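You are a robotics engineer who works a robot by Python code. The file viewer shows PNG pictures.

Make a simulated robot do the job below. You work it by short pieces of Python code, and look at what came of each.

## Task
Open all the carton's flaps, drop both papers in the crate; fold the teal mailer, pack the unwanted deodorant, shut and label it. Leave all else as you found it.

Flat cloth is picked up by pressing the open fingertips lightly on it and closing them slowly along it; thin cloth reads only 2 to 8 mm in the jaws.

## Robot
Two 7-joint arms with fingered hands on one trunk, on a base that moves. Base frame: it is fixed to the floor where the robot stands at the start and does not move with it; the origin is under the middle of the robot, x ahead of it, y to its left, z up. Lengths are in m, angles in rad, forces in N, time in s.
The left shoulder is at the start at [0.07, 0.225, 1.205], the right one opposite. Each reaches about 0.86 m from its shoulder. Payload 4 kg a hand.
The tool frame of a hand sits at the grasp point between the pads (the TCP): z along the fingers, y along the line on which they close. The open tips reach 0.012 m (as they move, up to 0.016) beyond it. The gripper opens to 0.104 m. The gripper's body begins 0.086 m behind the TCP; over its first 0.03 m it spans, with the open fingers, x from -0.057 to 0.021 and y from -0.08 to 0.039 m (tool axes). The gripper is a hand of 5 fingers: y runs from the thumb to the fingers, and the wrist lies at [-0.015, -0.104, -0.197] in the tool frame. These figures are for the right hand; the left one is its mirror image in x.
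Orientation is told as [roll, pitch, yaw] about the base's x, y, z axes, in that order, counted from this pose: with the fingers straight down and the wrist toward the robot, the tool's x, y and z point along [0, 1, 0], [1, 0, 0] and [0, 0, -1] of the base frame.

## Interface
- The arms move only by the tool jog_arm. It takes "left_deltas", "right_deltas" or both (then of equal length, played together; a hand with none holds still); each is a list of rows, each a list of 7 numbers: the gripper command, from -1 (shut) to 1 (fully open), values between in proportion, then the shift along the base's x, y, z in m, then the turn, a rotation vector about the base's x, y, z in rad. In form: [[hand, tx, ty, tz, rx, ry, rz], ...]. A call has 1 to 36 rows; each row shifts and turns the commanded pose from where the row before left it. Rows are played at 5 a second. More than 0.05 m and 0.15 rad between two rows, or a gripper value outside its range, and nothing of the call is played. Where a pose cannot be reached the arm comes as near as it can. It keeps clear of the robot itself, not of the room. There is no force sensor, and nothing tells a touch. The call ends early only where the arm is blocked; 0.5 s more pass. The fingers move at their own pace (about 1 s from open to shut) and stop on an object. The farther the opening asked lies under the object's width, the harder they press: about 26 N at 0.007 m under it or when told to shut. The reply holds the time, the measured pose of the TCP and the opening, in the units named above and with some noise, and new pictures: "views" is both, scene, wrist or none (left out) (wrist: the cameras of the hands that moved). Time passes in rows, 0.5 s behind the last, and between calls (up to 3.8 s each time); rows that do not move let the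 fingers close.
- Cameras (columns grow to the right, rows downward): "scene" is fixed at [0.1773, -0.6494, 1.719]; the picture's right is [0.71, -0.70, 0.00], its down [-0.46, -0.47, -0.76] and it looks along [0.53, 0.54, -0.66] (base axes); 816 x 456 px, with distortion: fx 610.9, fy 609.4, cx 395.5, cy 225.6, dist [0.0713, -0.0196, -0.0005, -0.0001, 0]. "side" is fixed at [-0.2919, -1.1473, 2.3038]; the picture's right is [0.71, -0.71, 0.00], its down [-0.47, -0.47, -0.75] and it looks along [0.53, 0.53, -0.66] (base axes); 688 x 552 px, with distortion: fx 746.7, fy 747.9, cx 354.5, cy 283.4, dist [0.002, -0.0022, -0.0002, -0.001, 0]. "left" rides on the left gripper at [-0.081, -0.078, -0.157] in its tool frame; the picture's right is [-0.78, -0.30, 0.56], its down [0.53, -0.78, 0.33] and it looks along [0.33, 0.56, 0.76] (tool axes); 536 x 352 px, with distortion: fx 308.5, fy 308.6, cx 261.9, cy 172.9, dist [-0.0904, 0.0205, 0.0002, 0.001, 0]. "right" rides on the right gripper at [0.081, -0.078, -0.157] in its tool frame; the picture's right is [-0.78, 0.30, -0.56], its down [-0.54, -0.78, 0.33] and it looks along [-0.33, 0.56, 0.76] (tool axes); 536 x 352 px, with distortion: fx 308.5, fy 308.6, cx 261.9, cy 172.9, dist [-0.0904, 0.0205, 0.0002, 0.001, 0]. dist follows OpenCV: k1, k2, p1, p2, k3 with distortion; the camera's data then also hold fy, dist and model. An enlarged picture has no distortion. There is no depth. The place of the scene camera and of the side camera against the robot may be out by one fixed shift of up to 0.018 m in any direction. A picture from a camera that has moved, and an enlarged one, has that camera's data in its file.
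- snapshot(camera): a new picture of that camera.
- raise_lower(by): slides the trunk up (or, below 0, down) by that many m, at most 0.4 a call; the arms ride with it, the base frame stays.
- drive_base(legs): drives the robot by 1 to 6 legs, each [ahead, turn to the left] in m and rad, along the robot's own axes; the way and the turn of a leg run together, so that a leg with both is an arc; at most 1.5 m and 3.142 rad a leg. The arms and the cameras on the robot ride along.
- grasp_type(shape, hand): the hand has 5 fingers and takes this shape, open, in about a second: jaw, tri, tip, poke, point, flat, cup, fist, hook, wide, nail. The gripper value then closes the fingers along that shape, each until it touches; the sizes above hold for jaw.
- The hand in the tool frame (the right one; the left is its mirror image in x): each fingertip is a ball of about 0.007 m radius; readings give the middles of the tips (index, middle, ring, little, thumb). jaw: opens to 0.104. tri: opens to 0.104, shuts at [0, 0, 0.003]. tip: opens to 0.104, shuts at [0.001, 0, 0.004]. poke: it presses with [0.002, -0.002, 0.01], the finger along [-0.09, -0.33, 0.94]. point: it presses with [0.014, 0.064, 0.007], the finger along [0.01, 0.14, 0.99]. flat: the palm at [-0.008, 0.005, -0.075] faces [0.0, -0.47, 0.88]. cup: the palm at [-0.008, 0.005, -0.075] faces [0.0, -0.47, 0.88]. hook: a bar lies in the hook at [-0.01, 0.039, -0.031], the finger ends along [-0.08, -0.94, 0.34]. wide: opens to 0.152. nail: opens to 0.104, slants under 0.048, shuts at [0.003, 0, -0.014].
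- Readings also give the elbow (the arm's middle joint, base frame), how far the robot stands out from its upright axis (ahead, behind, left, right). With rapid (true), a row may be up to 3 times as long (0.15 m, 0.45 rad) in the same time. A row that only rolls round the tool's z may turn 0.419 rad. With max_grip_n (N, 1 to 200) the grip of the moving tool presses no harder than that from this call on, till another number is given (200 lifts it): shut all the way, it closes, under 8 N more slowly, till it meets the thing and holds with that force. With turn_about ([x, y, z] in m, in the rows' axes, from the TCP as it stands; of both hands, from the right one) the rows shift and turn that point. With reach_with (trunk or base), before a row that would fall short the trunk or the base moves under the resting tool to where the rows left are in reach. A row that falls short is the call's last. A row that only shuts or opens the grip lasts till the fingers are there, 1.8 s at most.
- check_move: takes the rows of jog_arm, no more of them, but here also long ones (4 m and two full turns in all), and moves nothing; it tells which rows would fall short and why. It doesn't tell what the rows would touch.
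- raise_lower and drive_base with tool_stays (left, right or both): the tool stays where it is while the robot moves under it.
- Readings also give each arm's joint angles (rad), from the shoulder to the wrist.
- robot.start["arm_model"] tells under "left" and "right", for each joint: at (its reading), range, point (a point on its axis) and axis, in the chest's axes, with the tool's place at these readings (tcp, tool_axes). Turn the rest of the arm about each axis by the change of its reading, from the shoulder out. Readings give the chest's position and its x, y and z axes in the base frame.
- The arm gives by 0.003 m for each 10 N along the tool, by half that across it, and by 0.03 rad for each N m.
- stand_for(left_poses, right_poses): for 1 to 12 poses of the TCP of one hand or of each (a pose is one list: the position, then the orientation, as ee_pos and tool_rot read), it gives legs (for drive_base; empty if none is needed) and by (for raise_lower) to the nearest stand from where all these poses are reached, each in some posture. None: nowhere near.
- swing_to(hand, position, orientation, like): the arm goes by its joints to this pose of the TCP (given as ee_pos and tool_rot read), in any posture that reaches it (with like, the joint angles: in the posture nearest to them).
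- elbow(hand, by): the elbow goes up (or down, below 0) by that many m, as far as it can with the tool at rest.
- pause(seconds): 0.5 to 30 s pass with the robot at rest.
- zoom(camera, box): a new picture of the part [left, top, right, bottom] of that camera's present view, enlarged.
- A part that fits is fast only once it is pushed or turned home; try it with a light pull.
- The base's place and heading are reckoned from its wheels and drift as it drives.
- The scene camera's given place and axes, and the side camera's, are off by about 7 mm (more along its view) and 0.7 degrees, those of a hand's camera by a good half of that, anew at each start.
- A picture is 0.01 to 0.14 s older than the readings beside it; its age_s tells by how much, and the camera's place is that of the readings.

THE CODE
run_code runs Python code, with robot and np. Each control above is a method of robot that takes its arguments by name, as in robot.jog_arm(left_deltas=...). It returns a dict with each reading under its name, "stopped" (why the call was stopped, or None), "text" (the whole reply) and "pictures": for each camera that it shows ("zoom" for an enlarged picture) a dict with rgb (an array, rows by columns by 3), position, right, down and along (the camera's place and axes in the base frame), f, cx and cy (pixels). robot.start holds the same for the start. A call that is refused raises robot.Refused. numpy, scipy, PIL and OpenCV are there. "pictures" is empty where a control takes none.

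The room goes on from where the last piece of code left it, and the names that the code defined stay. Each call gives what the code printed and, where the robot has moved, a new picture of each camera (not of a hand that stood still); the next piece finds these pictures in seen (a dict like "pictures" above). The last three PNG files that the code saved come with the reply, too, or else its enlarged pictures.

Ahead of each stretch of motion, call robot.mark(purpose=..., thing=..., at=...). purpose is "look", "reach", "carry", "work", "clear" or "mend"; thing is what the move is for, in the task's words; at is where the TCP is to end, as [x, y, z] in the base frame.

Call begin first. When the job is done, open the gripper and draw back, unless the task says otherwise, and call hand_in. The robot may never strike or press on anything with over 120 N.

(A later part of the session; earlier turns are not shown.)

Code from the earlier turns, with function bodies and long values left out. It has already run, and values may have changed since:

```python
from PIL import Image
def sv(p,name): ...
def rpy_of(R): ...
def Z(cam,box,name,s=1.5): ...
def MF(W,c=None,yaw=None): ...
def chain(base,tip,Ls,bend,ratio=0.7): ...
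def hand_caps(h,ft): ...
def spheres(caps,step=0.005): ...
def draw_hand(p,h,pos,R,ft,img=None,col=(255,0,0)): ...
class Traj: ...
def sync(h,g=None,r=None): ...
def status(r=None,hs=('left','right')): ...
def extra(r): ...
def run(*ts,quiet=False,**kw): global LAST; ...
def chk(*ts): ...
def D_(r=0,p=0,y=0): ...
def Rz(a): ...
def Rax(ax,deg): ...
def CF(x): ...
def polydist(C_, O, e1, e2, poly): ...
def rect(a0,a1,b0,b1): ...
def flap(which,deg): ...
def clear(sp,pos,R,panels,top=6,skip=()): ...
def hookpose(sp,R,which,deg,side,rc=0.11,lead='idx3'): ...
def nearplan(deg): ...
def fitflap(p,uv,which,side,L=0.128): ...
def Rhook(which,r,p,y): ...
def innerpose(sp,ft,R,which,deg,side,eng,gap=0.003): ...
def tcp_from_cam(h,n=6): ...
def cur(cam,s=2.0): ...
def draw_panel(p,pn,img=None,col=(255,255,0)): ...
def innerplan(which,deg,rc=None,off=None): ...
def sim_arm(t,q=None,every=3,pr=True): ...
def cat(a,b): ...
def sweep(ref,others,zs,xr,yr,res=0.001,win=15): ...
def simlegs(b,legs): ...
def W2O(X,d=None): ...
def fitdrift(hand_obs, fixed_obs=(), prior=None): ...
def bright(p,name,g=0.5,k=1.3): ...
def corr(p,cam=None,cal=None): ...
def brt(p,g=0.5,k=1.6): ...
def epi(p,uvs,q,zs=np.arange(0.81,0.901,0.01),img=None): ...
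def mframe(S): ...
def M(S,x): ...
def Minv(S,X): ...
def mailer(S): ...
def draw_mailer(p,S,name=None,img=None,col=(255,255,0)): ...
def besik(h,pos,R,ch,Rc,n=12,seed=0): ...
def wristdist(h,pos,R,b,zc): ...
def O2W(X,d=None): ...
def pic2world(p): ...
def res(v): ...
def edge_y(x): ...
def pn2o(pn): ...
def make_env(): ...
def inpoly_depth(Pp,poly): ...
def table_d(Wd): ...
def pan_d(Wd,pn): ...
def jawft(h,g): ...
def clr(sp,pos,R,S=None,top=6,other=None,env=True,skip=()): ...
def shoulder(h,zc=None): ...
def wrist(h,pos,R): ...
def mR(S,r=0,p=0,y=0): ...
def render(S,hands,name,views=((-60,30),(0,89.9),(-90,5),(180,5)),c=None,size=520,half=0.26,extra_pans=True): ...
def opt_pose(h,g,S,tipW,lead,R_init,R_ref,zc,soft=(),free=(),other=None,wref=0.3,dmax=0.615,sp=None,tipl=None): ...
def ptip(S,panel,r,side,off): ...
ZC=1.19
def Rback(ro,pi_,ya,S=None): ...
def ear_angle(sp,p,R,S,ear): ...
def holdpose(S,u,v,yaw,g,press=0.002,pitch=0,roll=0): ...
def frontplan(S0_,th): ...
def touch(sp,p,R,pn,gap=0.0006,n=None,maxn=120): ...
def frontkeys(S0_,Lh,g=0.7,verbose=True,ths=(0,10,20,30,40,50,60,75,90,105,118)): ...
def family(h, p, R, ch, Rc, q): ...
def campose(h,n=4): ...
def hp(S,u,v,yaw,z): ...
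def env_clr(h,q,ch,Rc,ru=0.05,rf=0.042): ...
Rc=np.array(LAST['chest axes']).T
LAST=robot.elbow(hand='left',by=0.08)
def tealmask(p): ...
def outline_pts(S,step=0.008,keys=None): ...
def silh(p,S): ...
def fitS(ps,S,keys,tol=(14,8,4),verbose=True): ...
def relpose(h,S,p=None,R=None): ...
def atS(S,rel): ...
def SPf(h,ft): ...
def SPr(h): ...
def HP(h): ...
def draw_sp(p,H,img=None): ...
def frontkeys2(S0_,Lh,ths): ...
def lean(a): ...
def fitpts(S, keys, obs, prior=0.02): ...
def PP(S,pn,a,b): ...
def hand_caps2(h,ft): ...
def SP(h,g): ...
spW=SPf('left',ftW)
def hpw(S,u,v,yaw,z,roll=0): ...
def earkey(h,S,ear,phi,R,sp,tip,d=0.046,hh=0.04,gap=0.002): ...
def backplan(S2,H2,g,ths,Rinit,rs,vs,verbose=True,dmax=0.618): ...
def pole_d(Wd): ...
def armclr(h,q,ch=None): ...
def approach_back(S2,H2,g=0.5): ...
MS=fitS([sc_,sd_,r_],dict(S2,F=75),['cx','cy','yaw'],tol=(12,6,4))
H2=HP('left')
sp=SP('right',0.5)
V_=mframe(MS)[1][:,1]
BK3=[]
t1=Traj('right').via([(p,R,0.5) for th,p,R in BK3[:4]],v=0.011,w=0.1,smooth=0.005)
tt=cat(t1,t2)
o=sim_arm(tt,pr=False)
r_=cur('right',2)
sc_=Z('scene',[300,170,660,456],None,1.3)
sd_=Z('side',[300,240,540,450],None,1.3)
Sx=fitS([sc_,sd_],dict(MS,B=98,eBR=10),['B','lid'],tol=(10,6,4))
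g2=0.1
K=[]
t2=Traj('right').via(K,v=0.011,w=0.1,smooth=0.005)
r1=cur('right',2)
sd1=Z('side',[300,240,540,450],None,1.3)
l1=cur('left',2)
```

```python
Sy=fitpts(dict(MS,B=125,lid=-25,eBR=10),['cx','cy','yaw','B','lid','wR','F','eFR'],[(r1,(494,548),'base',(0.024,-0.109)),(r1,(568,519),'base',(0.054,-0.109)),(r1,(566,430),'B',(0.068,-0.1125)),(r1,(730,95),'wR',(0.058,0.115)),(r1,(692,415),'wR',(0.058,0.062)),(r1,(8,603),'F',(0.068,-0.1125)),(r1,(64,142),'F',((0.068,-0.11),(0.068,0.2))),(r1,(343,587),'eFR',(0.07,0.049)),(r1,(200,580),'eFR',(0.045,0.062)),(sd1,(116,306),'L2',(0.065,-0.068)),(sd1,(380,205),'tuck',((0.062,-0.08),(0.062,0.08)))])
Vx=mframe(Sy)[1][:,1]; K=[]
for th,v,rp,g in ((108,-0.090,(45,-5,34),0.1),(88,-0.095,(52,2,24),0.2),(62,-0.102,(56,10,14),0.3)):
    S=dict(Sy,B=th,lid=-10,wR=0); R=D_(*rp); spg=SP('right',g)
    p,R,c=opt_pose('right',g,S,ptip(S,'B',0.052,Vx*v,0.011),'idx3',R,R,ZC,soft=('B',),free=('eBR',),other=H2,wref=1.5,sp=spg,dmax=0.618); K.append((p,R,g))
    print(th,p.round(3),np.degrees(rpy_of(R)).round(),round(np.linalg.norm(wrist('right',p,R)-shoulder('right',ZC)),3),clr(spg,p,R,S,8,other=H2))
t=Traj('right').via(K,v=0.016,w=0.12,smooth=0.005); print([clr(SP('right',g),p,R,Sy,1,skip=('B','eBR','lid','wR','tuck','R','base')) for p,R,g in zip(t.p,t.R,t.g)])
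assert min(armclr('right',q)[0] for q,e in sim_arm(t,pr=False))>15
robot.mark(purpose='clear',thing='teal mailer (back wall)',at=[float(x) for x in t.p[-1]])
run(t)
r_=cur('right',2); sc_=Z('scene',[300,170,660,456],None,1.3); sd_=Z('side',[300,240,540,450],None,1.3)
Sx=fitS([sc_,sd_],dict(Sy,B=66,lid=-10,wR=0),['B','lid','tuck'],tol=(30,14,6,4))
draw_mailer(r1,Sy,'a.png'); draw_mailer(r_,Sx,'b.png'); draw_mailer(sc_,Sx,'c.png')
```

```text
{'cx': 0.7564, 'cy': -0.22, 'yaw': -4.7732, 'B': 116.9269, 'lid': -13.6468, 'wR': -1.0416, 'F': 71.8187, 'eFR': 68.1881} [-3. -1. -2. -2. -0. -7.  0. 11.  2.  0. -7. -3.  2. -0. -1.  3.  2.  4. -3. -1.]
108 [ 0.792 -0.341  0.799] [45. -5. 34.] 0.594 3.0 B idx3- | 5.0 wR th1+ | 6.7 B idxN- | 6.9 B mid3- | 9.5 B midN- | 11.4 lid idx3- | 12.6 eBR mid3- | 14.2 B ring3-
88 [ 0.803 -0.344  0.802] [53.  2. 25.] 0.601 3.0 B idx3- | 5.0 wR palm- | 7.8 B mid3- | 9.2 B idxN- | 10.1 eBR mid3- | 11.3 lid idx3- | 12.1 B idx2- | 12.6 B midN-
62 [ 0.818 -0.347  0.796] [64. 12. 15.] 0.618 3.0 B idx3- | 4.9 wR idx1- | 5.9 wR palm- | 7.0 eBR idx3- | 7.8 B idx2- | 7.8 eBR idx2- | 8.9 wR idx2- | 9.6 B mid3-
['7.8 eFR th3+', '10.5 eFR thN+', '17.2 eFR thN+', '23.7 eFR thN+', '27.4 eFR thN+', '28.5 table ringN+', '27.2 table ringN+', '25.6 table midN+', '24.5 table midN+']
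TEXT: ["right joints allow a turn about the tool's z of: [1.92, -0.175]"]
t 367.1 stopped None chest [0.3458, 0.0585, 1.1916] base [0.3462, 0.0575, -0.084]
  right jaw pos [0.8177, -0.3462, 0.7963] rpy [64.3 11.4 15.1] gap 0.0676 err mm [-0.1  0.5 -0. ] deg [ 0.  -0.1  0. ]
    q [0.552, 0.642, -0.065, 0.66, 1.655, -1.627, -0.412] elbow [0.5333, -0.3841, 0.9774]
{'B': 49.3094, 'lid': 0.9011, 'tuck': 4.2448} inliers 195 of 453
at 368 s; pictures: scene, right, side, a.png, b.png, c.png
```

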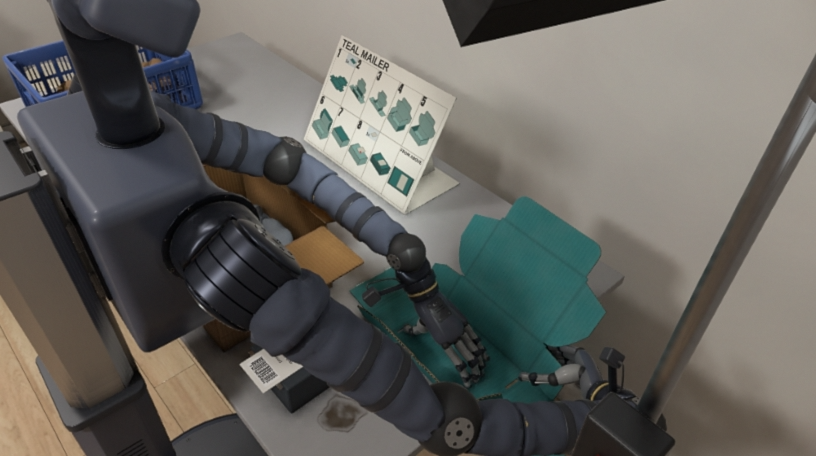

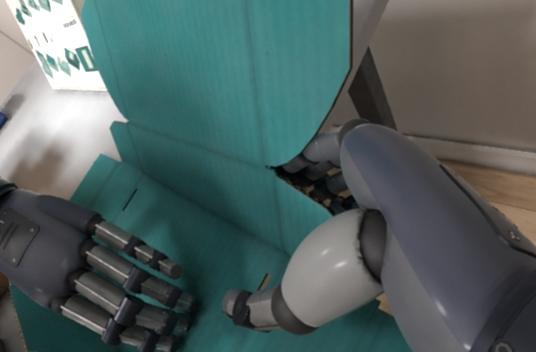

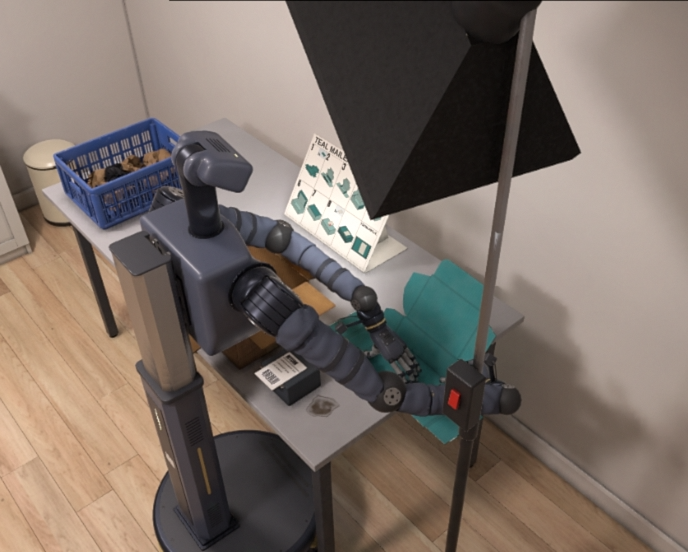

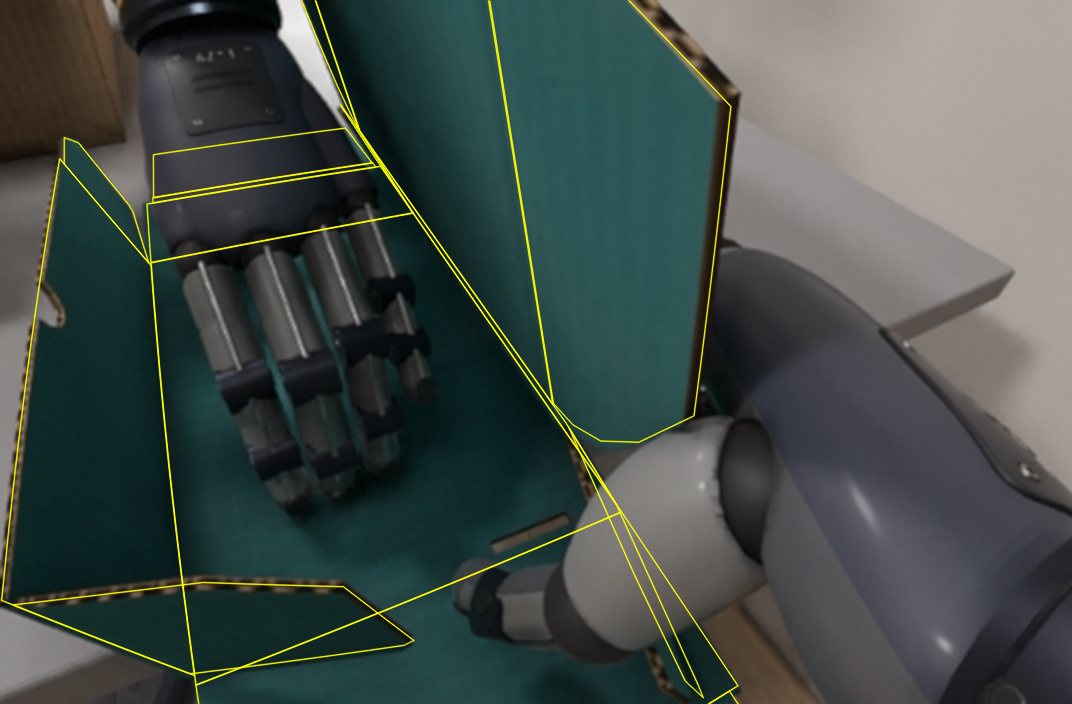

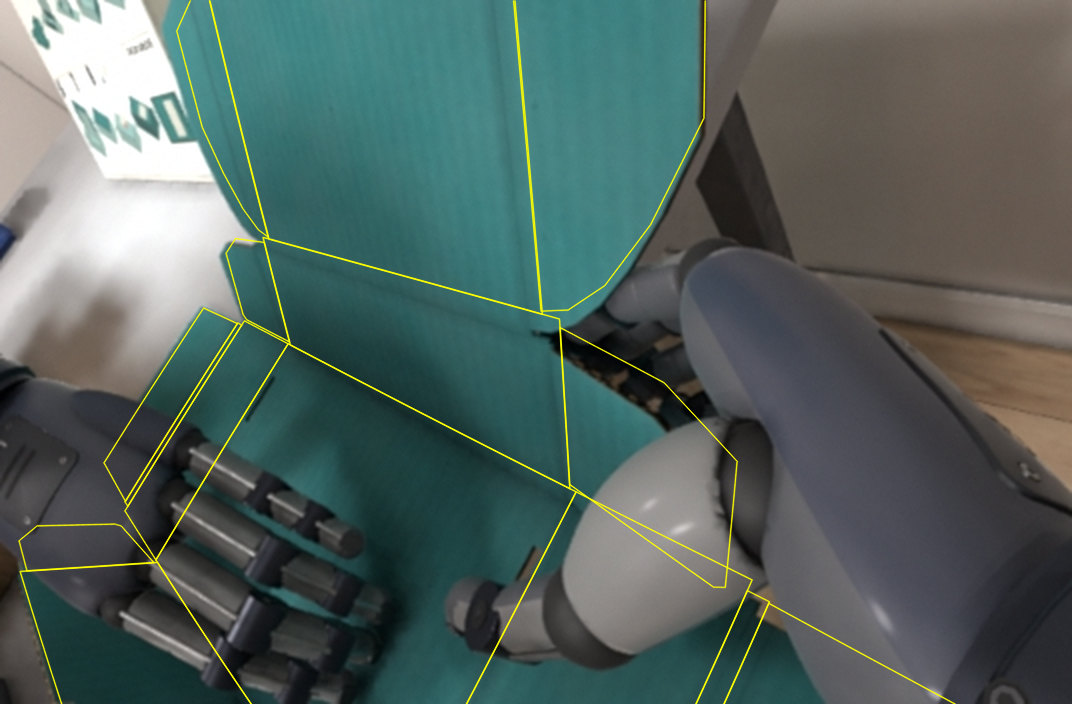

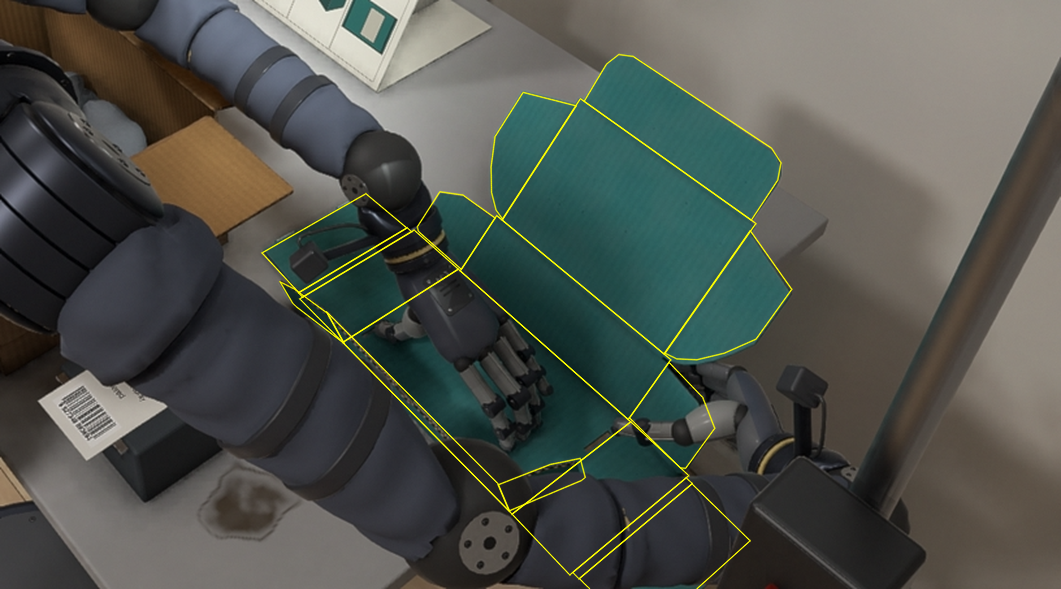

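```python
MS=fitpts(dict(Sx,B=57,lid=-8,tuck=0,eBR=22,wR=0),['cx','cy','yaw','B','lid','eBR'],[(r_,(548,337),'B',(0.068,-0.1125)),(r_,(262,241),'B',(0.068,0.1125)),(r_,(620,395),'eBR',((0,0.065),(0.045,0.062))),(r_,(660,424),'eBR',((0,0.065),(0.06,0.061))),(r_,(272,381),'base',(0.054,0.109)),(r_,(248,419),'base',(0.024,0.109)),(r_,(534,550),'base',(0.054,-0.109)),(r_,(203,308),'L2',(0.065,0.068)),(r_,(703,120),'wR',(0.058,0.062)),(sc_,(262,253),'L2',(0.065,-0.068)),(sc_,(792,290),'wR',(0.058,0.115)),(sc_,(523,93),'wL',(0.058,0.115))])
draw_mailer(r_,MS,'a.png'); H2=HP('left')
def earopt(h,S,ear,g,rp,d,hh,other,free=(),off=0.0092,wref=1.0,lead='idx3',dmax=0.615,zc=None):
    pn=mailer(S)[ear]; n=np.cross(pn[1],pn[2]); X=pn[0]+pn[1]*d+pn[2]*np.sign(pn[3][-1][1])*hh-n*off
    R=rp if np.ndim(rp)==2 else D_(*rp); sp=SP(h,g)
    p,R,c=opt_pose(h,g,S,X,lead,R,R,zc or ZC,soft=(ear,),free=free,other=other,wref=wref,sp=sp,dmax=dmax)
    p=touch(sp,p-0.006*n,R,pn,off-0.008)
    print(ear,round(S[ear]),p.round(3),np.degrees(rpy_of(R)).round(),round(c,2),'reach',round(np.linalg.norm(wrist(h,p,R)-shoulder(h,zc or ZC)),3),clr(sp,p,R,S,7,other=other))
    return p,R,g
K=[]
for phi,B,g,rp,d in ((22,58,0.2,(48,14,18),0.034),(45,62,0.0,(42,12,28),0.046),(70,63,-0.3,(36,8,42),0.05),(95,60,-0.6,(30,2,55),0.05),(118,56,-0.8,(22,-5,62),0.05),(140,54,-0.8,(14,-10,62),0.052)):
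    K.append(earopt('right',dict(MS,B=B,eBR=phi),'eBR',g,rp,d,0.036,H2))
ims=[]
for k,(phi,B) in ((0,(22,58)),(2,(70,63)),(5,(140,54))):
    p,R,g=K[k]; ims.append(render(dict(MS,B=B,eBR=phi),[(SP('right',g),p,R),H2],None,views=((-60,30),(0,89.9),(-90,5),(180,15)),c=[0.8,-0.29,0.83],size=400,half=0.17))
Image.fromarray(np.vstack(ims)).save('c.png')
```

```text
{'cx': 0.7533, 'cy': -0.2204, 'yaw': -5.2747, 'B': 52.0778, 'lid': -4.6629, 'eBR': 16.1094} [ 2. -3. -6.  1.  1. -0.  2. -3. -1.  2.  0. -6.  0.  1. -0. 13. -1. -0. -1.  3.  1.  1.]
eBR 22 [ 0.795 -0.393  0.791] [48. 14. 18.] 0.0 reach 0.603 1.2 eBR idx3- | 6.5 eBR idxN- | 6.7 eBR idx2- | 12.8 eBR mid3- | 15.1 eBR idx1- | 16.9 R ring3+ | 16.9 eBR midN-
eBR 45 [ 0.781 -0.399  0.801] [42. 12. 28.] 0.0 reach 0.596 1.2 eBR idx3- | 2.2 eBR idxN- | 5.7 eBR idx2- | 16.2 eBR mid3- | 16.5 R ringN+ | 16.6 eBR midN- | 17.4 eBR idx1-
eBR 70 [ 0.776 -0.383  0.807] [35.  9. 35.] 0.01 reach 0.572 0.8 eBR idx2- | 1.0 eBR idxN- | 1.7 eBR idx3- | 10.4 eBR idx1- | 14.9 eBR mid2- | 15.8 eBR midN- | 16.3 eBR mid3-
eBR 95 [ 0.783 -0.361  0.805] [ 35. -10.  43.] 0.13 reach 0.585 1.1 eBR idx2- | 1.8 eBR idxN- | 2.9 eBR idx3- | 6.0 eBR mid2- | 7.8 eBR mid3- | 9.0 eBR midN- | 9.2 wR ring1+
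eBR 118 [ 0.792 -0.337  0.809] [ 16. -10.  41.] 0.18 reach 0.506 1.2 eBR idx2- | 1.9 eBR idxN- | 2.4 eBR mid2- | 3.0 eBR idx3- | 4.2 eBR mid3- | 5.6 eBR ring2- | 6.2 eBR midN-
eBR 140 [ 0.8   -0.318  0.808] [-2. -6. 35.] 0.3 reach 0.429 0.8 eBR mid2- | 1.3 eBR idxN- | 1.4 eBR idx2- | 2.6 eBR mid3- | 3.1 eBR ring2- | 3.2 eBR idx3- | 3.9 eBR midN-
at 368 s; pictures: a.png, c.png
```

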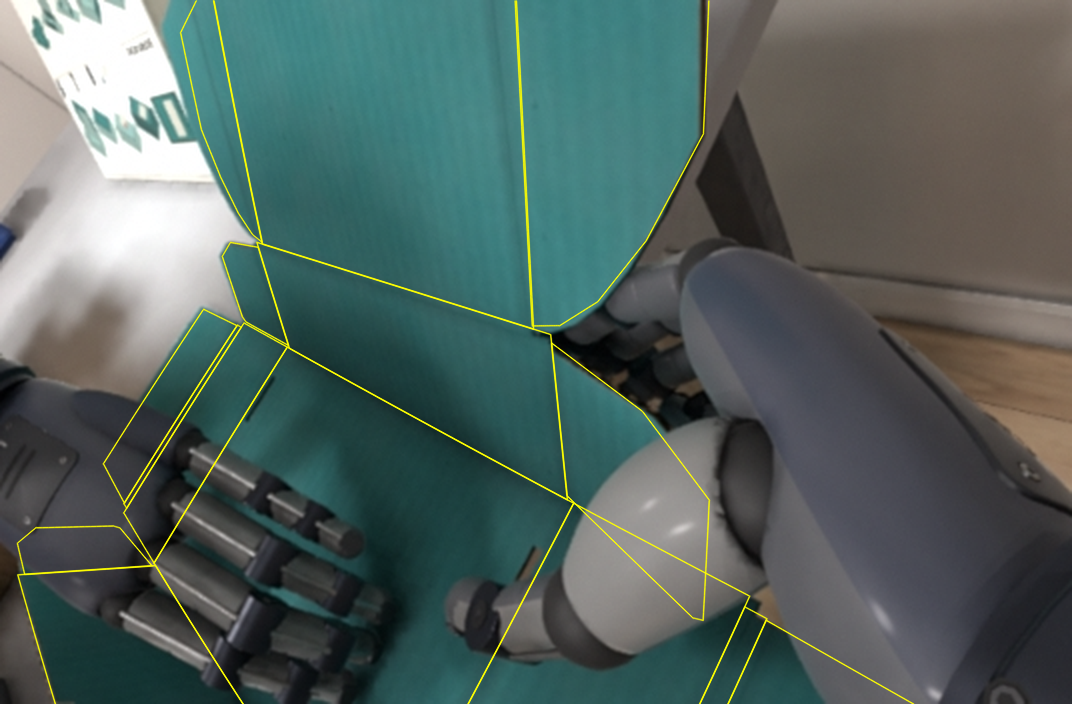

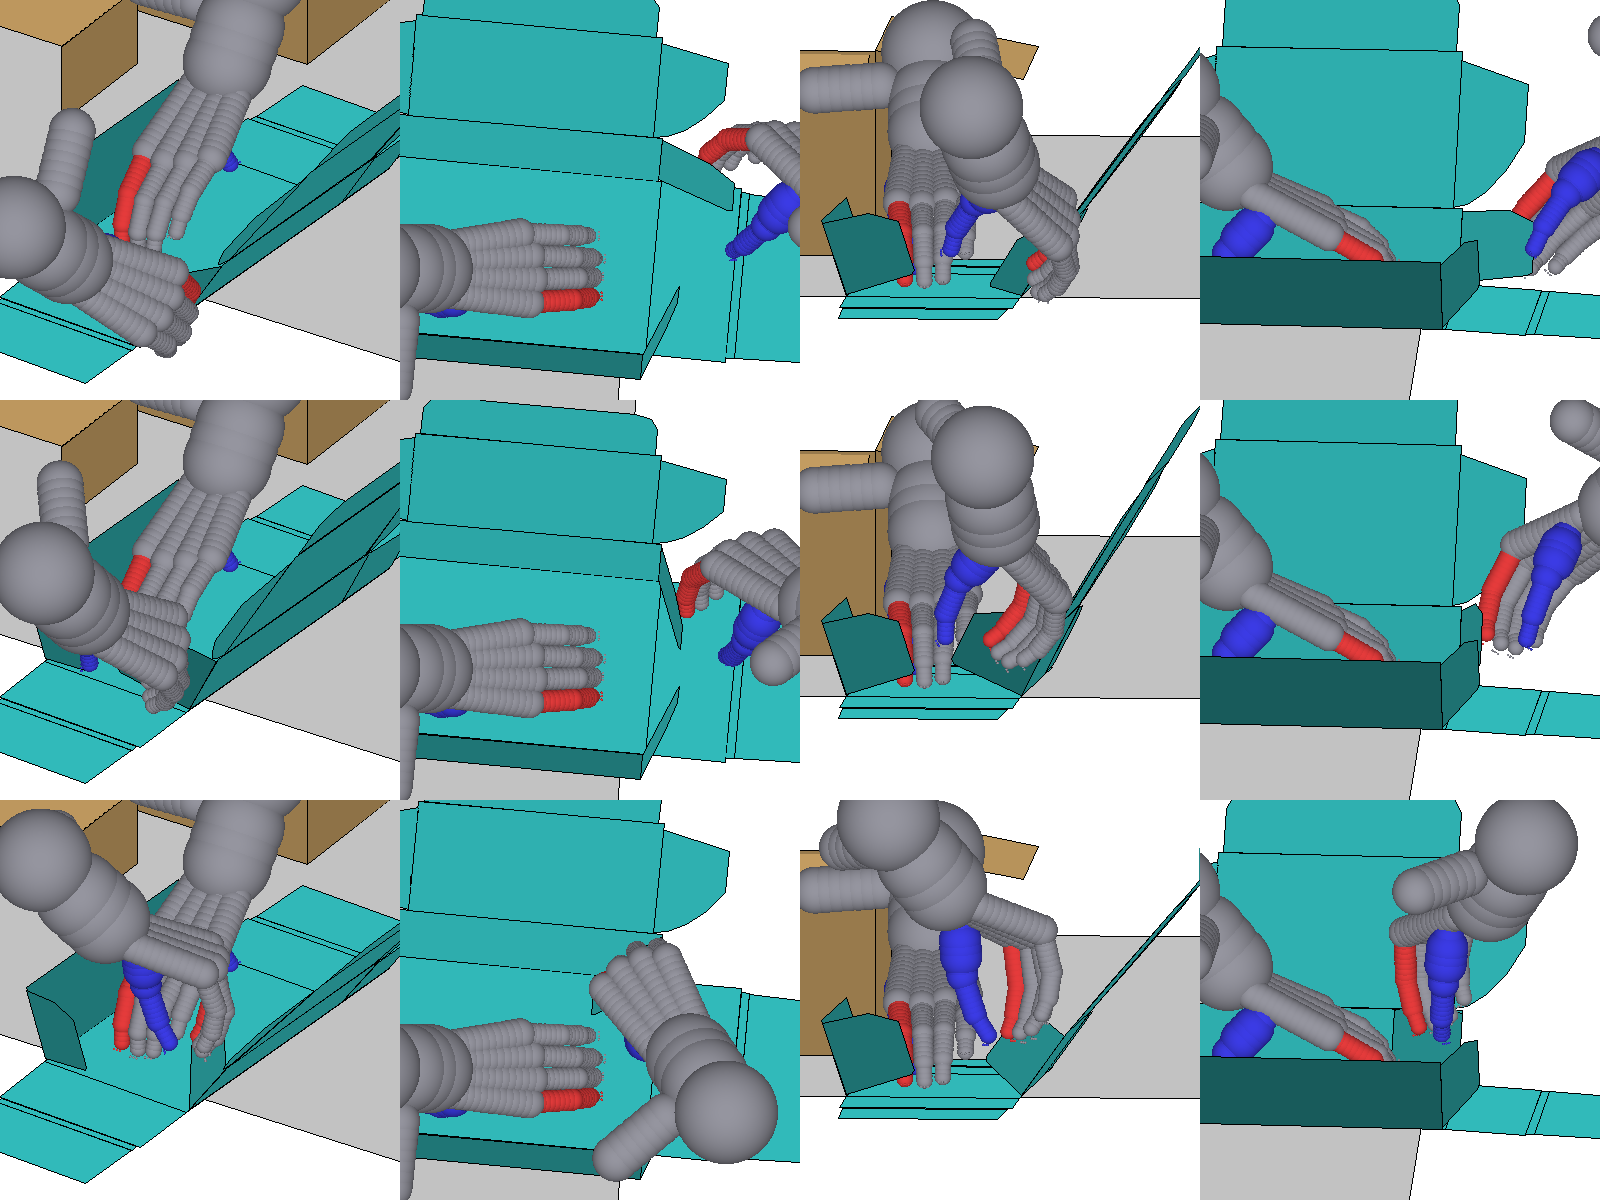

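```python
K=[]
for phi,B,g,rp,d,hh in ((20,54,0.2,(50,14,18),0.032,0.040),(45,59,0.0,(42,12,27),0.044,0.036),(70,60,-0.3,(36,8,34),0.048,0.034),(97,57,-0.6,(30,-4,40),0.051,0.033),(124,52,-0.8,(20,-12,42),0.054,0.033)):
    K.append(earopt('right',dict(MS,B=B,eBR=phi),'eBR',g,rp,d,hh,H2,wref=3.0))
t=Traj('right').via(K,v=0.016,w=0.11,smooth=0.006); o=sim_arm(t,pr=False); print(len(t),[armclr('right',q)[0] for q,e in o]); chk(t)
print([clr(SP('right',g),p,R,MS,1,other=H2,skip=('eBR','B')) for p,R,g in zip(t.p,t.R,t.g)])
assert min(armclr('right',q)[0] for q,e in o)>15
robot.mark(purpose='work',thing='teal mailer (fold in the back right ear)',at=[float(x) for x in t.p[-1]])
run(t); r1=cur('right',2)
robot.mark(purpose='clear',thing='teal mailer (back right ear)',at=[float(x) for x in K[2][0]+[-0.015,-0.015,0.035]])
run(Traj('right').via([(K[3][0]+[-0.002,-0.004,0.006],K[4][1],-0.6),(K[2][0]+[-0.015,-0.015,0.035],D_(22,-12,30),-0.2)],v=0.02,smooth=0.008))
r_=cur('right',2); sc_=Z('scene',[300,170,660,456],None,1.3); sd_=Z('side',[300,240,540,450],None,1.3)
Sx=fitS([sc_,sd_],dict(MS,B=48,eBR=62),['cx','cy','yaw','B'],tol=(20,10,4))
draw_mailer(r1,dict(MS,eBR=122),'a.png'); draw_mailer(r_,Sx,'b.png'); draw_mailer(sc_,Sx,'c.png')
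```

```text
eBR 20 [ 0.801 -0.392  0.792] [50. 14. 18.] 0.0 reach 0.61 0.7 eBR idx3- | 5.5 eBR idx2- | 6.3 eBR idxN- | 12.5 eBR mid3- | 14.8 eBR idx1- | 17.0 eBR midN- | 18.9 eBR mid2-
eBR 45 [ 0.785 -0.397  0.8  ] [42. 12. 27.] 0.0 reach 0.596 1.2 eBR idx3- | 2.5 eBR idxN- | 5.3 eBR idx2- | 16.4 eBR mid3- | 16.5 eBR idx1- | 17.1 R ringN+ | 17.1 eBR midN-
eBR 70 [ 0.778 -0.382  0.805] [36.  8. 33.] 0.01 reach 0.572 1.1 eBR idx2- | 1.1 eBR idxN- | 1.7 eBR idx3- | 9.8 eBR idx1- | 15.3 eBR mid2- | 15.9 eBR midN- | 16.4 eBR mid3-
eBR 97 [ 0.781 -0.358  0.806] [31. -6. 38.] 0.11 reach 0.556 1.1 eBR idx2- | 1.9 eBR idxN- | 2.9 eBR idx3- | 7.7 eBR mid2- | 9.5 eBR mid3- | 10.6 eBR midN- | 10.8 eBR idx1-
eBR 124 [ 0.794 -0.33   0.808] [ 18. -11.  39.] 0.14 reach 0.507 1.1 eBR idxN- | 1.5 eBR mid2- | 2.0 eBR idx2- | 3.2 eBR idx3- | 3.3 eBR mid3- | 3.4 eBR ring2- | 3.7 eBR midN-
13 [76, 72, 66, 60, 56, 55, 54, 56, 57, 56, 56, 63, 73, 78]
check(13 rows, step 1): every row is in reach
right fingertips at the last pose, as now bent (base frame): [[0.822, -0.298, 0.814], [0.832, -0.311, 0.808], [0.843, -0.323, 0.807], [0.856, -0.337, 0.814], [0.762, -0.354, 0.797]]
['-4.6 wR idx1-', '-2.2 wR idx1-', '4.7 wR idx1-', '14.9 wR idx1-', '20.3 R ring3+', '17.7 R ringN+', '17.4 R ringN+', '21.4 R ringN+', '25.7 R ringN+', '22.7 wR ring1+', '21.7 wR ring1+', '20.0 wR lit1+', '16.5 wR lit2+', '15.9 wR lit2+']
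TEXT: ["right joints allow a turn about the tool's z of: [3.491, -2.094]"]
t 375.7 stopped None chest [0.3439, 0.0576, 1.1905] base [0.3462, 0.0575, -0.084]
  right jaw pos [0.7945, -0.3289, 0.8082] rpy [ 18.2 -10.7  39.1] gap 0.0171 err mm [ 0.9  0.8 -0. ] deg [-0.3 -0.1 -0.1]
    q [0.161, 0.766, 0.009, 1.445, 1.587, -1.332, -0.853] elbow [0.4356, -0.4054, 0.9599]
TEXT: ["right joints allow a turn about the tool's z of: [3.665, -2.094]"]
t 377.7 stopped None chest [0.3439, 0.0576, 1.1905] base [0.3462, 0.0575, -0.084]
  right jaw pos [0.7634, -0.3973, 0.8382] rpy [ 21.8 -12.   29.9] gap 0.0408 err mm [ 0.2  0.2 -1.5] deg [-0.1 -0.1 -0.2]
    q [0.023, 0.853, 0.216, 1.417, 1.712, -1.361, -0.831] elbow [0.3983, -0.4229, 0.9778]
{'cx': 0.7554, 'cy': -0.221, 'yaw': -6.0763, 'B': 47.3982} inliers 294 of 478
at 379 s; pictures: scene, right, side, a.png, b.png, c.png
```

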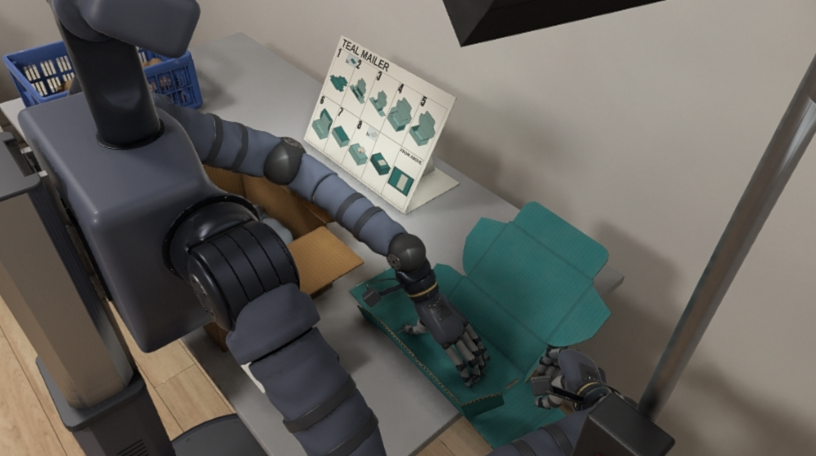

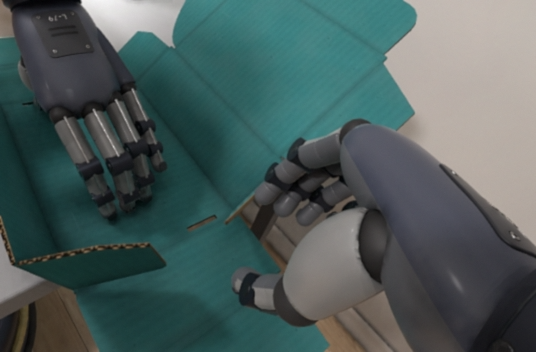

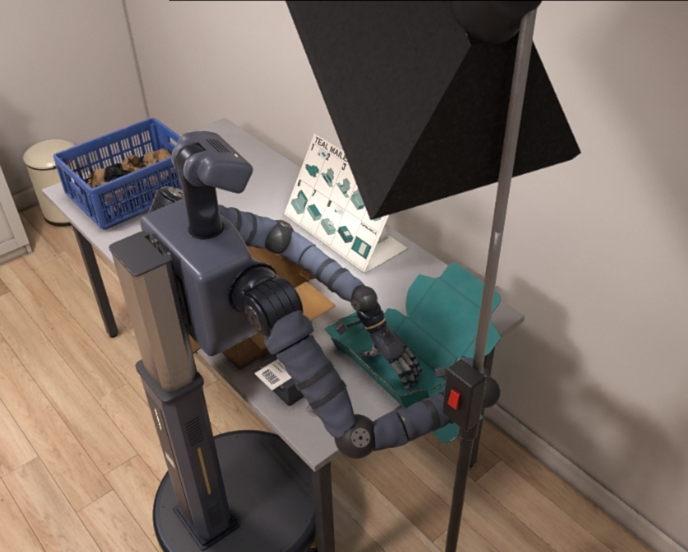

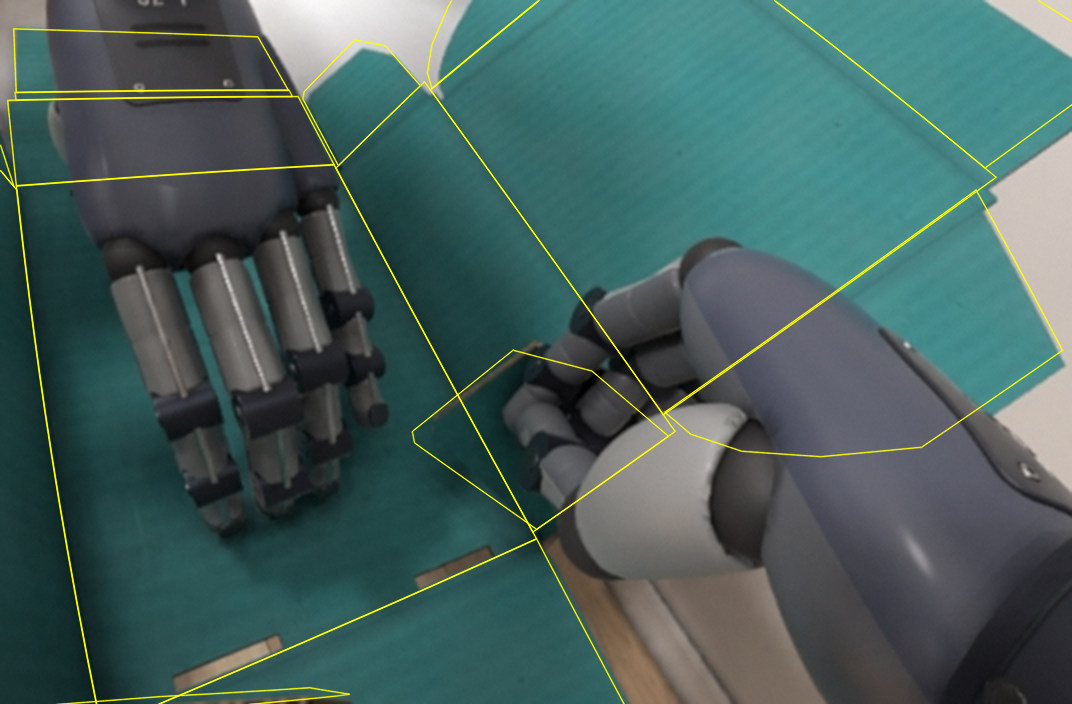

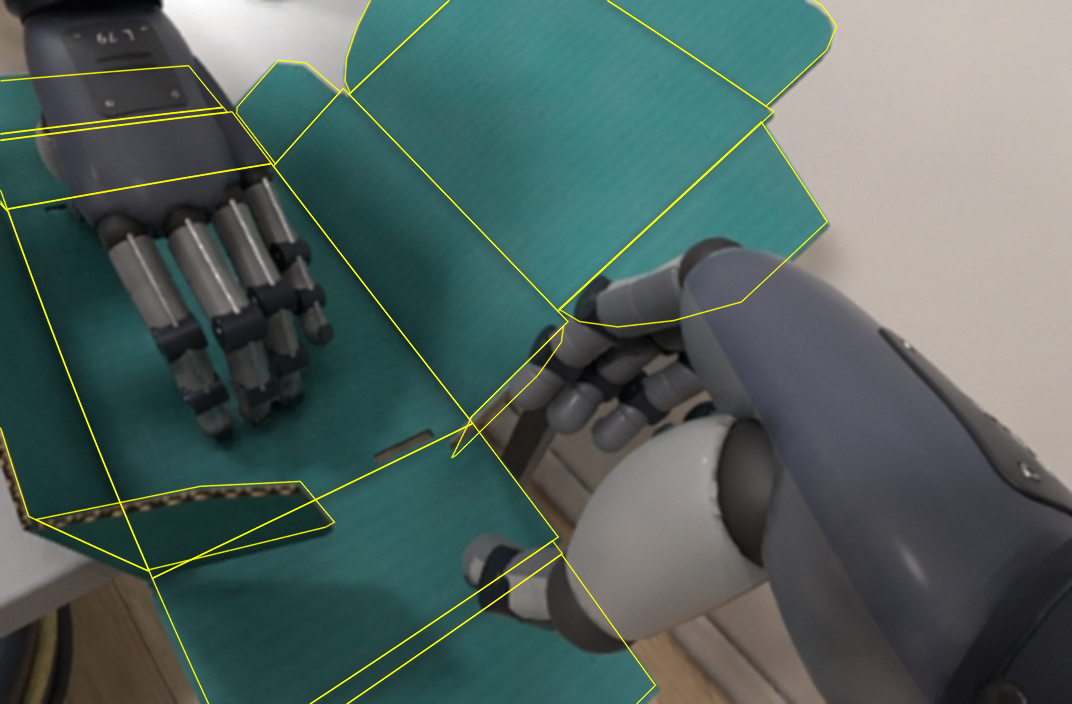

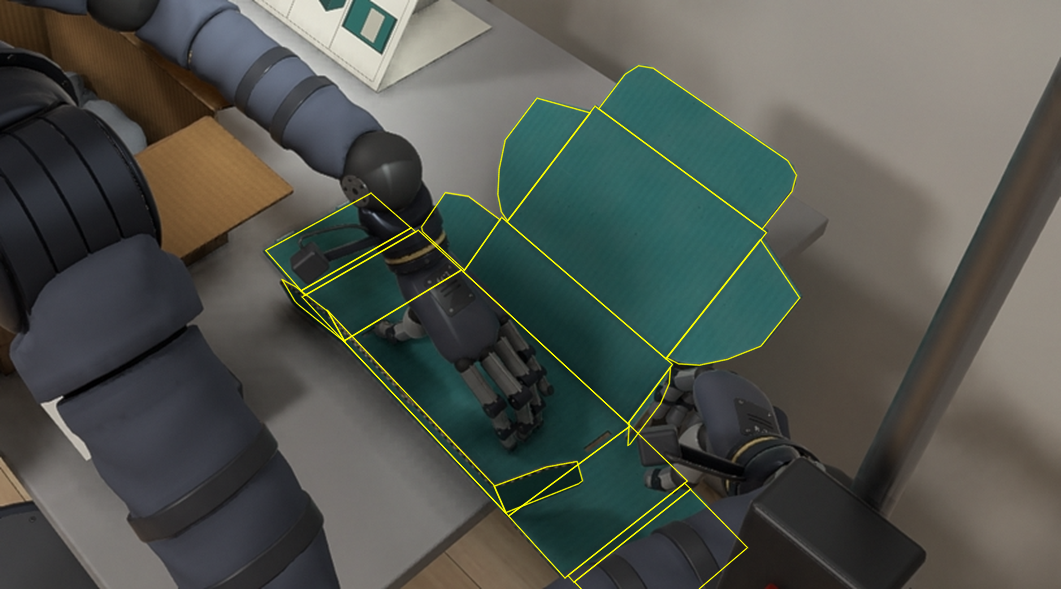

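```python
MS=dict(Sx,F=70,eFR=66,eBR=66)
S3=dict(MS,cx=0.83,cy=-0.197,yaw=-3.0)
rel=relpose('left',MS); pE,RE=atS(S3,rel); H3=(spW,pE+[0,0,0.0075],RE)
def flapkeys(S,H,g=0.7,verbose=True):
    out=[]; U_,V_,N_=mframe(S)[1].T; sp=SP('right',g)
    for al,u,r,rp in ((0,-0.060,0.056,(42,-32,-5)),(15,-0.059,0.056,(42,-31,-2)),(32,-0.055,0.056,(41,-28,2)),(50,-0.047,0.057,(38,-24,8)),(70,-0.036,0.058,(30,-18,16)),(93,-0.028,0.058,(20,-12,24))):
        Sk=dict(S,R=al if al else -2.5,eFR=max(66,min(90,45+0.55*al)),eBR=max(66,min(90,30+0.68*al))); R=D_(*rp); pn=mailer(Sk)['R']; n=np.cross(pn[1],pn[2])
        p,R,c=opt_pose('right',g,Sk,ptip(Sk,'R',r,U_*u,0.0095),'idx3',R,R,ZC,soft=('R','R1','R2'),other=H,wref=2.0,sp=sp)
        p=touch(sp,p-0.008*n,R,pn,0.006 if al==0 else 0.0015); out.append((p,R,g))
        if verbose: print(al,p.round(3),np.degrees(rpy_of(R)).round(),round(c,2),clr(sp,p,R,Sk,7,other=H))
    return out
RK=flapkeys(S3,H3)
tL=Traj('left').via([(pE,RE,1)],v=0.014)
p0=RK[0][0]+[-0.035,0,-0.002]
tR=Traj('right').via([(np.array([0.70,-0.365,0.835]),D_(24,-16,8),0.4),(np.array([0.655,-0.362,0.785]),D_(36,-27,-3),0.7),(p0,RK[0][1],0.7)],v=0.028,smooth=0.015)
tA=cat(tR,Traj('right',[tR.p[-1],tR.R[-1],0.7]).via(RK,v=0.014)); o=sim_arm(tA,pr=False); print(len(tL),len(tR),[armclr('right',q)[0] for q,e in o])
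for i in range(len(tR)+1):
    f=min(1,i/len(tL)); S=dict(MS,**{k:MS[k]+f*(S3[k]-MS[k]) for k in('cx','cy','yaw')}); print(i,tR.p[i].round(3),o[i][1].round(2),clr(SP('right',tR.g[i]),tR.p[i],tR.R[i],S,3))
chk(tA); chk(tL)
```

```text
0 [ 0.718 -0.348  0.708] [ 50. -24. -28.] 1.22 -8.4 R idx2- | -6.4 R1 idx2- | -2.2 R2 idx2- | -1.5 R idx3- | -0.9 R2 mid2- | -0.7 R1 idx3- | 0.4 R2 mid1-
15 [ 0.728 -0.356  0.716] [ 72. -41. -24.] 0.55 1.2 R1 idx2- | 1.3 R idx2- | 1.4 R2 idx2- | 3.0 R1 idx3- | 3.1 R idx3- | 4.2 R2 idx3- | 4.9 R idxN-
32 [ 0.726 -0.357  0.74 ] [ 60. -34. -17.] 0.28 1.1 R1 idx2- | 1.3 R idx2- | 1.3 R2 idx2- | 2.9 R1 idx3- | 3.0 R idx3- | 3.8 R2 idx3- | 3.9 R2 idx1-
50 [ 0.73  -0.355  0.763] [ 44. -27.  -7.] 0.13 0.4 R1 idx2- | 0.6 R2 idx2- | 1.2 R idx2- | 1.3 R2 idx1- | 2.0 R idx3- | 2.1 R1 idx3- | 2.6 R2 idx3-
70 [ 0.739 -0.356  0.789] [ 26. -15.  12.] 0.03 0.6 R1 idx2- | 0.7 R2 idx2- | 1.5 R idx3- | 1.8 R idxN- | 2.2 R idx2- | 2.2 R1 idx3- | 2.5 R2 idx3-
93 [ 0.747 -0.328  0.798] [ 19. -15.   5.] 0.53 1.5 R idx3- | 1.5 eFR idx3- | 1.8 R idxN- | 1.9 eFR idxN- | 4.4 R1 idx3- | 4.4 eFR idx2- | 4.9 R1 idx2-
7 10 [13, 12, 16, 28, 46, 58, 76, 92, 107, 122, 130, 126, 119, 115, 97, 79, 62, 45, 43, 41, 40, 41, 35, 37, 47, 64, 91, 104]
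0 [ 0.763 -0.397  0.84 ] [ 0.4  -0.43  0.98] 12.7 eBR idxN- | 15.1 eBR midN- | 16.0 eBR idx3-
1 [ 0.752 -0.392  0.839] [ 0.38 -0.42  0.97] 23.5 eBR midN- | 25.5 eBR idxN+ | 26.0 eBR mid3-
2 [ 0.732 -0.381  0.837] [ 0.33 -0.41  0.97] 13.8 pole wrist+ | 32.8 eFR idx3+ | 37.0 eFR idxN+
3 [ 0.712 -0.371  0.836] [ 0.3  -0.39  0.96] 20.0 eFR idx3- | 21.2 eFR idxN+ | 22.3 eFR midN-
4 [ 0.693 -0.365  0.827] [ 0.27 -0.36  0.95] 14.9 eFR idxN- | 16.4 eFR idx3- | 18.9 eFR midN-
5 [ 0.675 -0.363  0.808] [ 0.25 -0.33  0.94] 22.2 eFR idxN- | 25.3 eFR idx3- | 33.5 eFR midN-
6 [ 0.66  -0.362  0.788] [ 0.25 -0.3   0.92] 39.0 eFR idxN-
7 [ 0.662 -0.358  0.765] [ 0.25 -0.27  0.91] 32.2 R ringN+ | 33.1 R1 ringN+ | 33.3 R2 ringN+
8 [ 0.671 -0.354  0.741] [ 0.26 -0.25  0.9 ] 18.2 R midN+ | 20.2 R ringN- | 21.5 R1 ringN-
9 [ 0.679 -0.35   0.717] [ 0.27 -0.23  0.89] 14.7 R idxN- | 17.5 R idx3- | 20.9 R mid2-
10 [ 0.683 -0.348  0.706] [ 0.28 -0.22  0.89] 19.8 R idxN- | 20.2 R idx2- | 20.3 R idx3-
check(27 rows, step 1): every row is in reach
right fingertips at the last pose, as now bent (base frame): [[0.774, -0.318, 0.803], [0.777, -0.334, 0.798], [0.779, -0.351, 0.796], [0.78, -0.37, 0.803], [0.72, -0.33, 0.787]]
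check(7 rows, step 1): every row is in reach
left fingertips at the last pose, as now bent (base frame): [[0.8, -0.257, 0.752], [0.817, -0.257, 0.75], [0.833, -0.257, 0.754], [0.852, -0.25, 0.775], [0.799, -0.091, 0.752]]
at 383 s; pictures: scene, side
```

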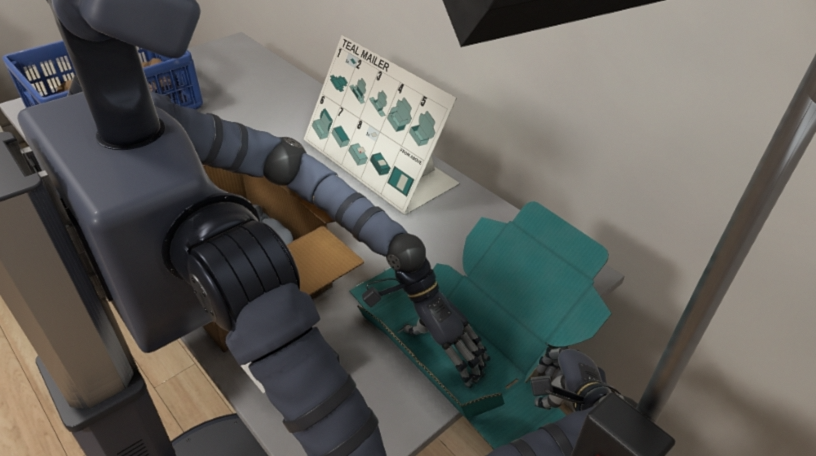

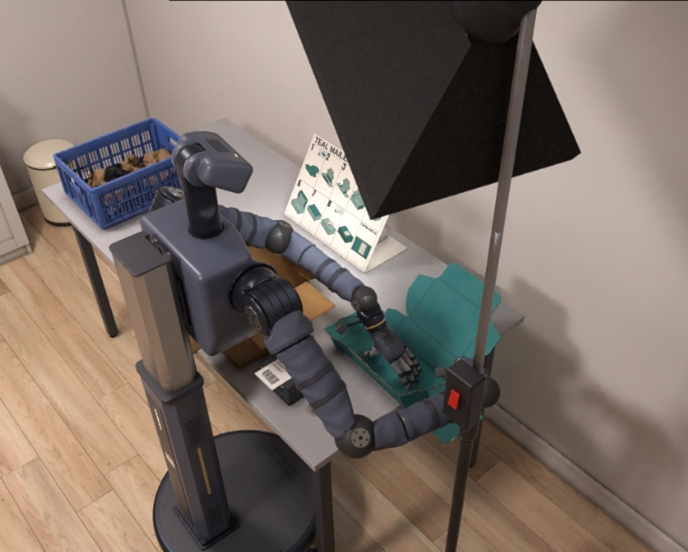

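```python
def touchm(sp,p,R,pns,n,gap,maxn=140):
    for i in range(maxn):
        if min((pan_d(p+sp[0]@R.T,pn)[0]-sp[1]).min() for pn in pns)<gap: break
        p=p+n*0.0005
    return p
def flapkeys(S,H,g=0.7,verbose=True):
    out=[]; U_,V_,N_=mframe(S)[1].T; sp=SP('right',g); tip=jawft('right',g)[0]
    for al,u,r,rp in ((0,-0.060,0.050,(40,-34,-8)),(15,-0.059,0.050,(40,-33,-6)),(32,-0.056,0.051,(40,-30,-3)),(50,-0.050,0.053,(38,-26,2)),(70,-0.040,0.056,(30,-19,10)),(95,-0.030,0.058,(20,-13,14))):
        Sk=dict(S,R=al if al else -2.5,eFR=max(66,min(95,45+0.55*al)),eBR=max(66,min(95,30+0.68*al))); R=D_(*rp); m=mailer(Sk); pn=m['R']; n=np.cross(pn[1],pn[2])
        p=touchm(sp,ptip(Sk,'R',r,U_*u,0.045)-R@tip,R,[m['R'],m['R1'],m['R2']],n,0.006 if al==0 else 0.0015); out.append((p,R,g))
        if verbose: print(al,p.round(3),Minv(S,p+R@tip).round(3),clr(sp,p,R,Sk,6,other=H))
    return out
RK=flapkeys(S3,H3); p0=RK[0][0]+[-0.022,0,-0.002]
tR=Traj('right').via([(np.array([0.745,-0.372,0.85]),D_(20,-13,18),0.1),(np.array([0.69,-0.355,0.84]),D_(24,-18,2),0.5),(np.array([0.655,-0.358,0.775]),D_(36,-29,-6),0.7),(p0,RK[0][1],0.7)],v=0.028,smooth=0.012)
o=sim_arm(tR,pr=False); a=[armclr('right',q)[0] for q,e in o]; print(a)
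for i in range(len(tR)+1):
    f=min(1,i/len(tL)); S=dict(MS,**{k:MS[k]+f*(S3[k]-MS[k]) for k in('cx','cy','yaw')}); print(i,tR.p[i].round(3),o[i][1].round(2),clr(SP('right',tR.g[i]),tR.p[i],tR.R[i],S,2))
assert min(a)>=10
robot.mark(purpose='reach',thing='teal mailer (right side flap; the left hand slides the box clear of the carton)',at=[float(x) for x in tR.p[-1]])
run(tL,tR); print(env_clr('left',np.array(LAST['left_joint angles']),np.array(LAST['chest position']),Rc))
r_=cur('right',2); sc_=Z('scene',[300,150,680,456],None,1.3); sd_=Z('side',[300,230,560,450],None,1.3); l_=cur('left',2)
MS=fitS([sc_,sd_],S3,['cx','cy','yaw','B'],tol=(24,12,6,4))
draw_mailer(r_,MS,'a.png'); draw_mailer(l_,MS,'b.png'); draw_mailer(sc_,MS,'c.png')
```

```text
0 [ 0.719 -0.358  0.678] [-0.06  -0.164 -0.043] 5.7 R idx1- | 6.4 R idx2- | 7.6 R1 idx1- | 8.2 R2 idx1- | 8.3 R1 idx2- | 8.9 R2 idx2-
15 [ 0.72  -0.367  0.71 ] [-0.059 -0.171 -0.013] 1.4 R1 idx2- | 1.7 R2 idx2- | 1.9 R idx2- | 1.9 R2 idx1- | 2.2 R1 idx1- | 4.3 R idx1-
32 [ 0.721 -0.368  0.733] [-0.056 -0.17   0.009] 1.3 R2 idx1- | 2.0 R2 idx2- | 3.5 R1 idx2- | 5.3 R idx2- | 5.9 R1 idx1- | 8.4 R idx3-
50 [ 0.727 -0.361  0.761] [-0.05  -0.159  0.033] 1.0 R2 idx1- | 1.3 R idx2- | 1.3 R1 idx2- | 1.4 R2 idx2- | 3.1 R idx3- | 3.1 R1 idx3-
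70 [ 0.736 -0.353  0.784] [-0.04  -0.144  0.049] 1.4 R idxN- | 1.5 R idx3- | 2.0 R1 idx2- | 2.5 R2 idx2- | 2.6 R idx2- | 3.3 R1 idx3-
95 [ 0.747 -0.335  0.799] [-0.03  -0.121  0.059] 1.5 R idxN- | 2.5 R idx3- | 5.4 eFR idxN- | 5.6 R1 idx3- | 5.7 eFR idx3- | 6.9 R1 idx2-
[13, 18, 32, 40, 58, 76, 82, 92, 92, 86, 80, 74, 71]
0 [ 0.763 -0.397  0.84 ] [ 0.4  -0.43  0.98] 12.7 eBR idxN- | 15.1 eBR midN-
1 [ 0.758 -0.39   0.843] [ 0.38 -0.42  0.98] 21.2 eBR midN- | 23.6 eBR mid3-
2 [ 0.747 -0.376  0.848] [ 0.34 -0.41  0.97] 32.5 eBR midN+ | 33.2 pole wrist+
3 [ 0.727 -0.367  0.847] [ 0.31 -0.4   0.96] 32.6 eFR idx3+ | 33.5 eFR mid3-
4 [ 0.703 -0.359  0.842] [ 0.27 -0.37  0.96] 23.9 eFR midN- | 26.0 eFR idx3-
5 [ 0.685 -0.355  0.83 ] [ 0.24 -0.33  0.94] 21.5 eFR idxN- | 23.6 eFR idx3-
6 [ 0.672 -0.357  0.807] [ 0.24 -0.31  0.93] 28.8 eFR idxN- | 31.7 eFR idx3-
7 [ 0.66  -0.358  0.784] [ 0.24 -0.28  0.92] 
8 [ 0.662 -0.358  0.76 ] [ 0.25 -0.27  0.91] 31.0 R ringN+ | 32.5 R1 ringN+
9 [ 0.672 -0.358  0.736] [ 0.27 -0.27  0.9 ] 14.6 R ringN- | 15.9 R midN+
10 [ 0.682 -0.358  0.711] [ 0.29 -0.27  0.89] 11.9 R mid2- | 13.6 R mid3-
11 [ 0.693 -0.358  0.687] [ 0.32 -0.27  0.88] 18.2 R idx2- | 19.5 R mid2-
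12 [ 0.697 -0.358  0.676] [ 0.33 -0.27  0.88] 22.7 R idx2- | 22.9 R2 mid1-
TEXT: ["left joints allow a turn about the tool's z of: [0.524, -1.396]", "right joints allow a turn about the tool's z of: [0.698, -1.745]"]
t 385.7 stopped None chest [0.3435, 0.0573, 1.1906] base [0.3462, 0.0575, -0.084]
  left wide pos [0.7992, -0.1776, 0.7438] rpy [  0.3  -1.2 -87.8] gap 0.152 err mm [-4.1 -1.8  7. ] deg [-0.8 -0.3 -0.3]
    q [1.004, -0.058, -1.552, 1.08, 1.274, -0.721, -0.384] elbow [0.7058, 0.2132, 1.0149]
  right jaw pos [0.6986, -0.358, 0.6748] rpy [ 40.  -33.9  -8. ] gap 0.0891 err mm [ 1.2  0.1 -1.5] deg [ 0.   0.1 -0. ]
    q [-0.227, 0.278, 0.593, 1.145, 1.948, -1.182, -1.4] elbow [0.3345, -0.2707, 0.8816]
(24, 'flapFar')
{'cx': 0.8277, 'cy': -0.1979, 'yaw': -3.6878, 'B': 46.9285} inliers 375 of 471
at 387 s; pictures: scene, right, left, side, a.png, b.png, c.png
```

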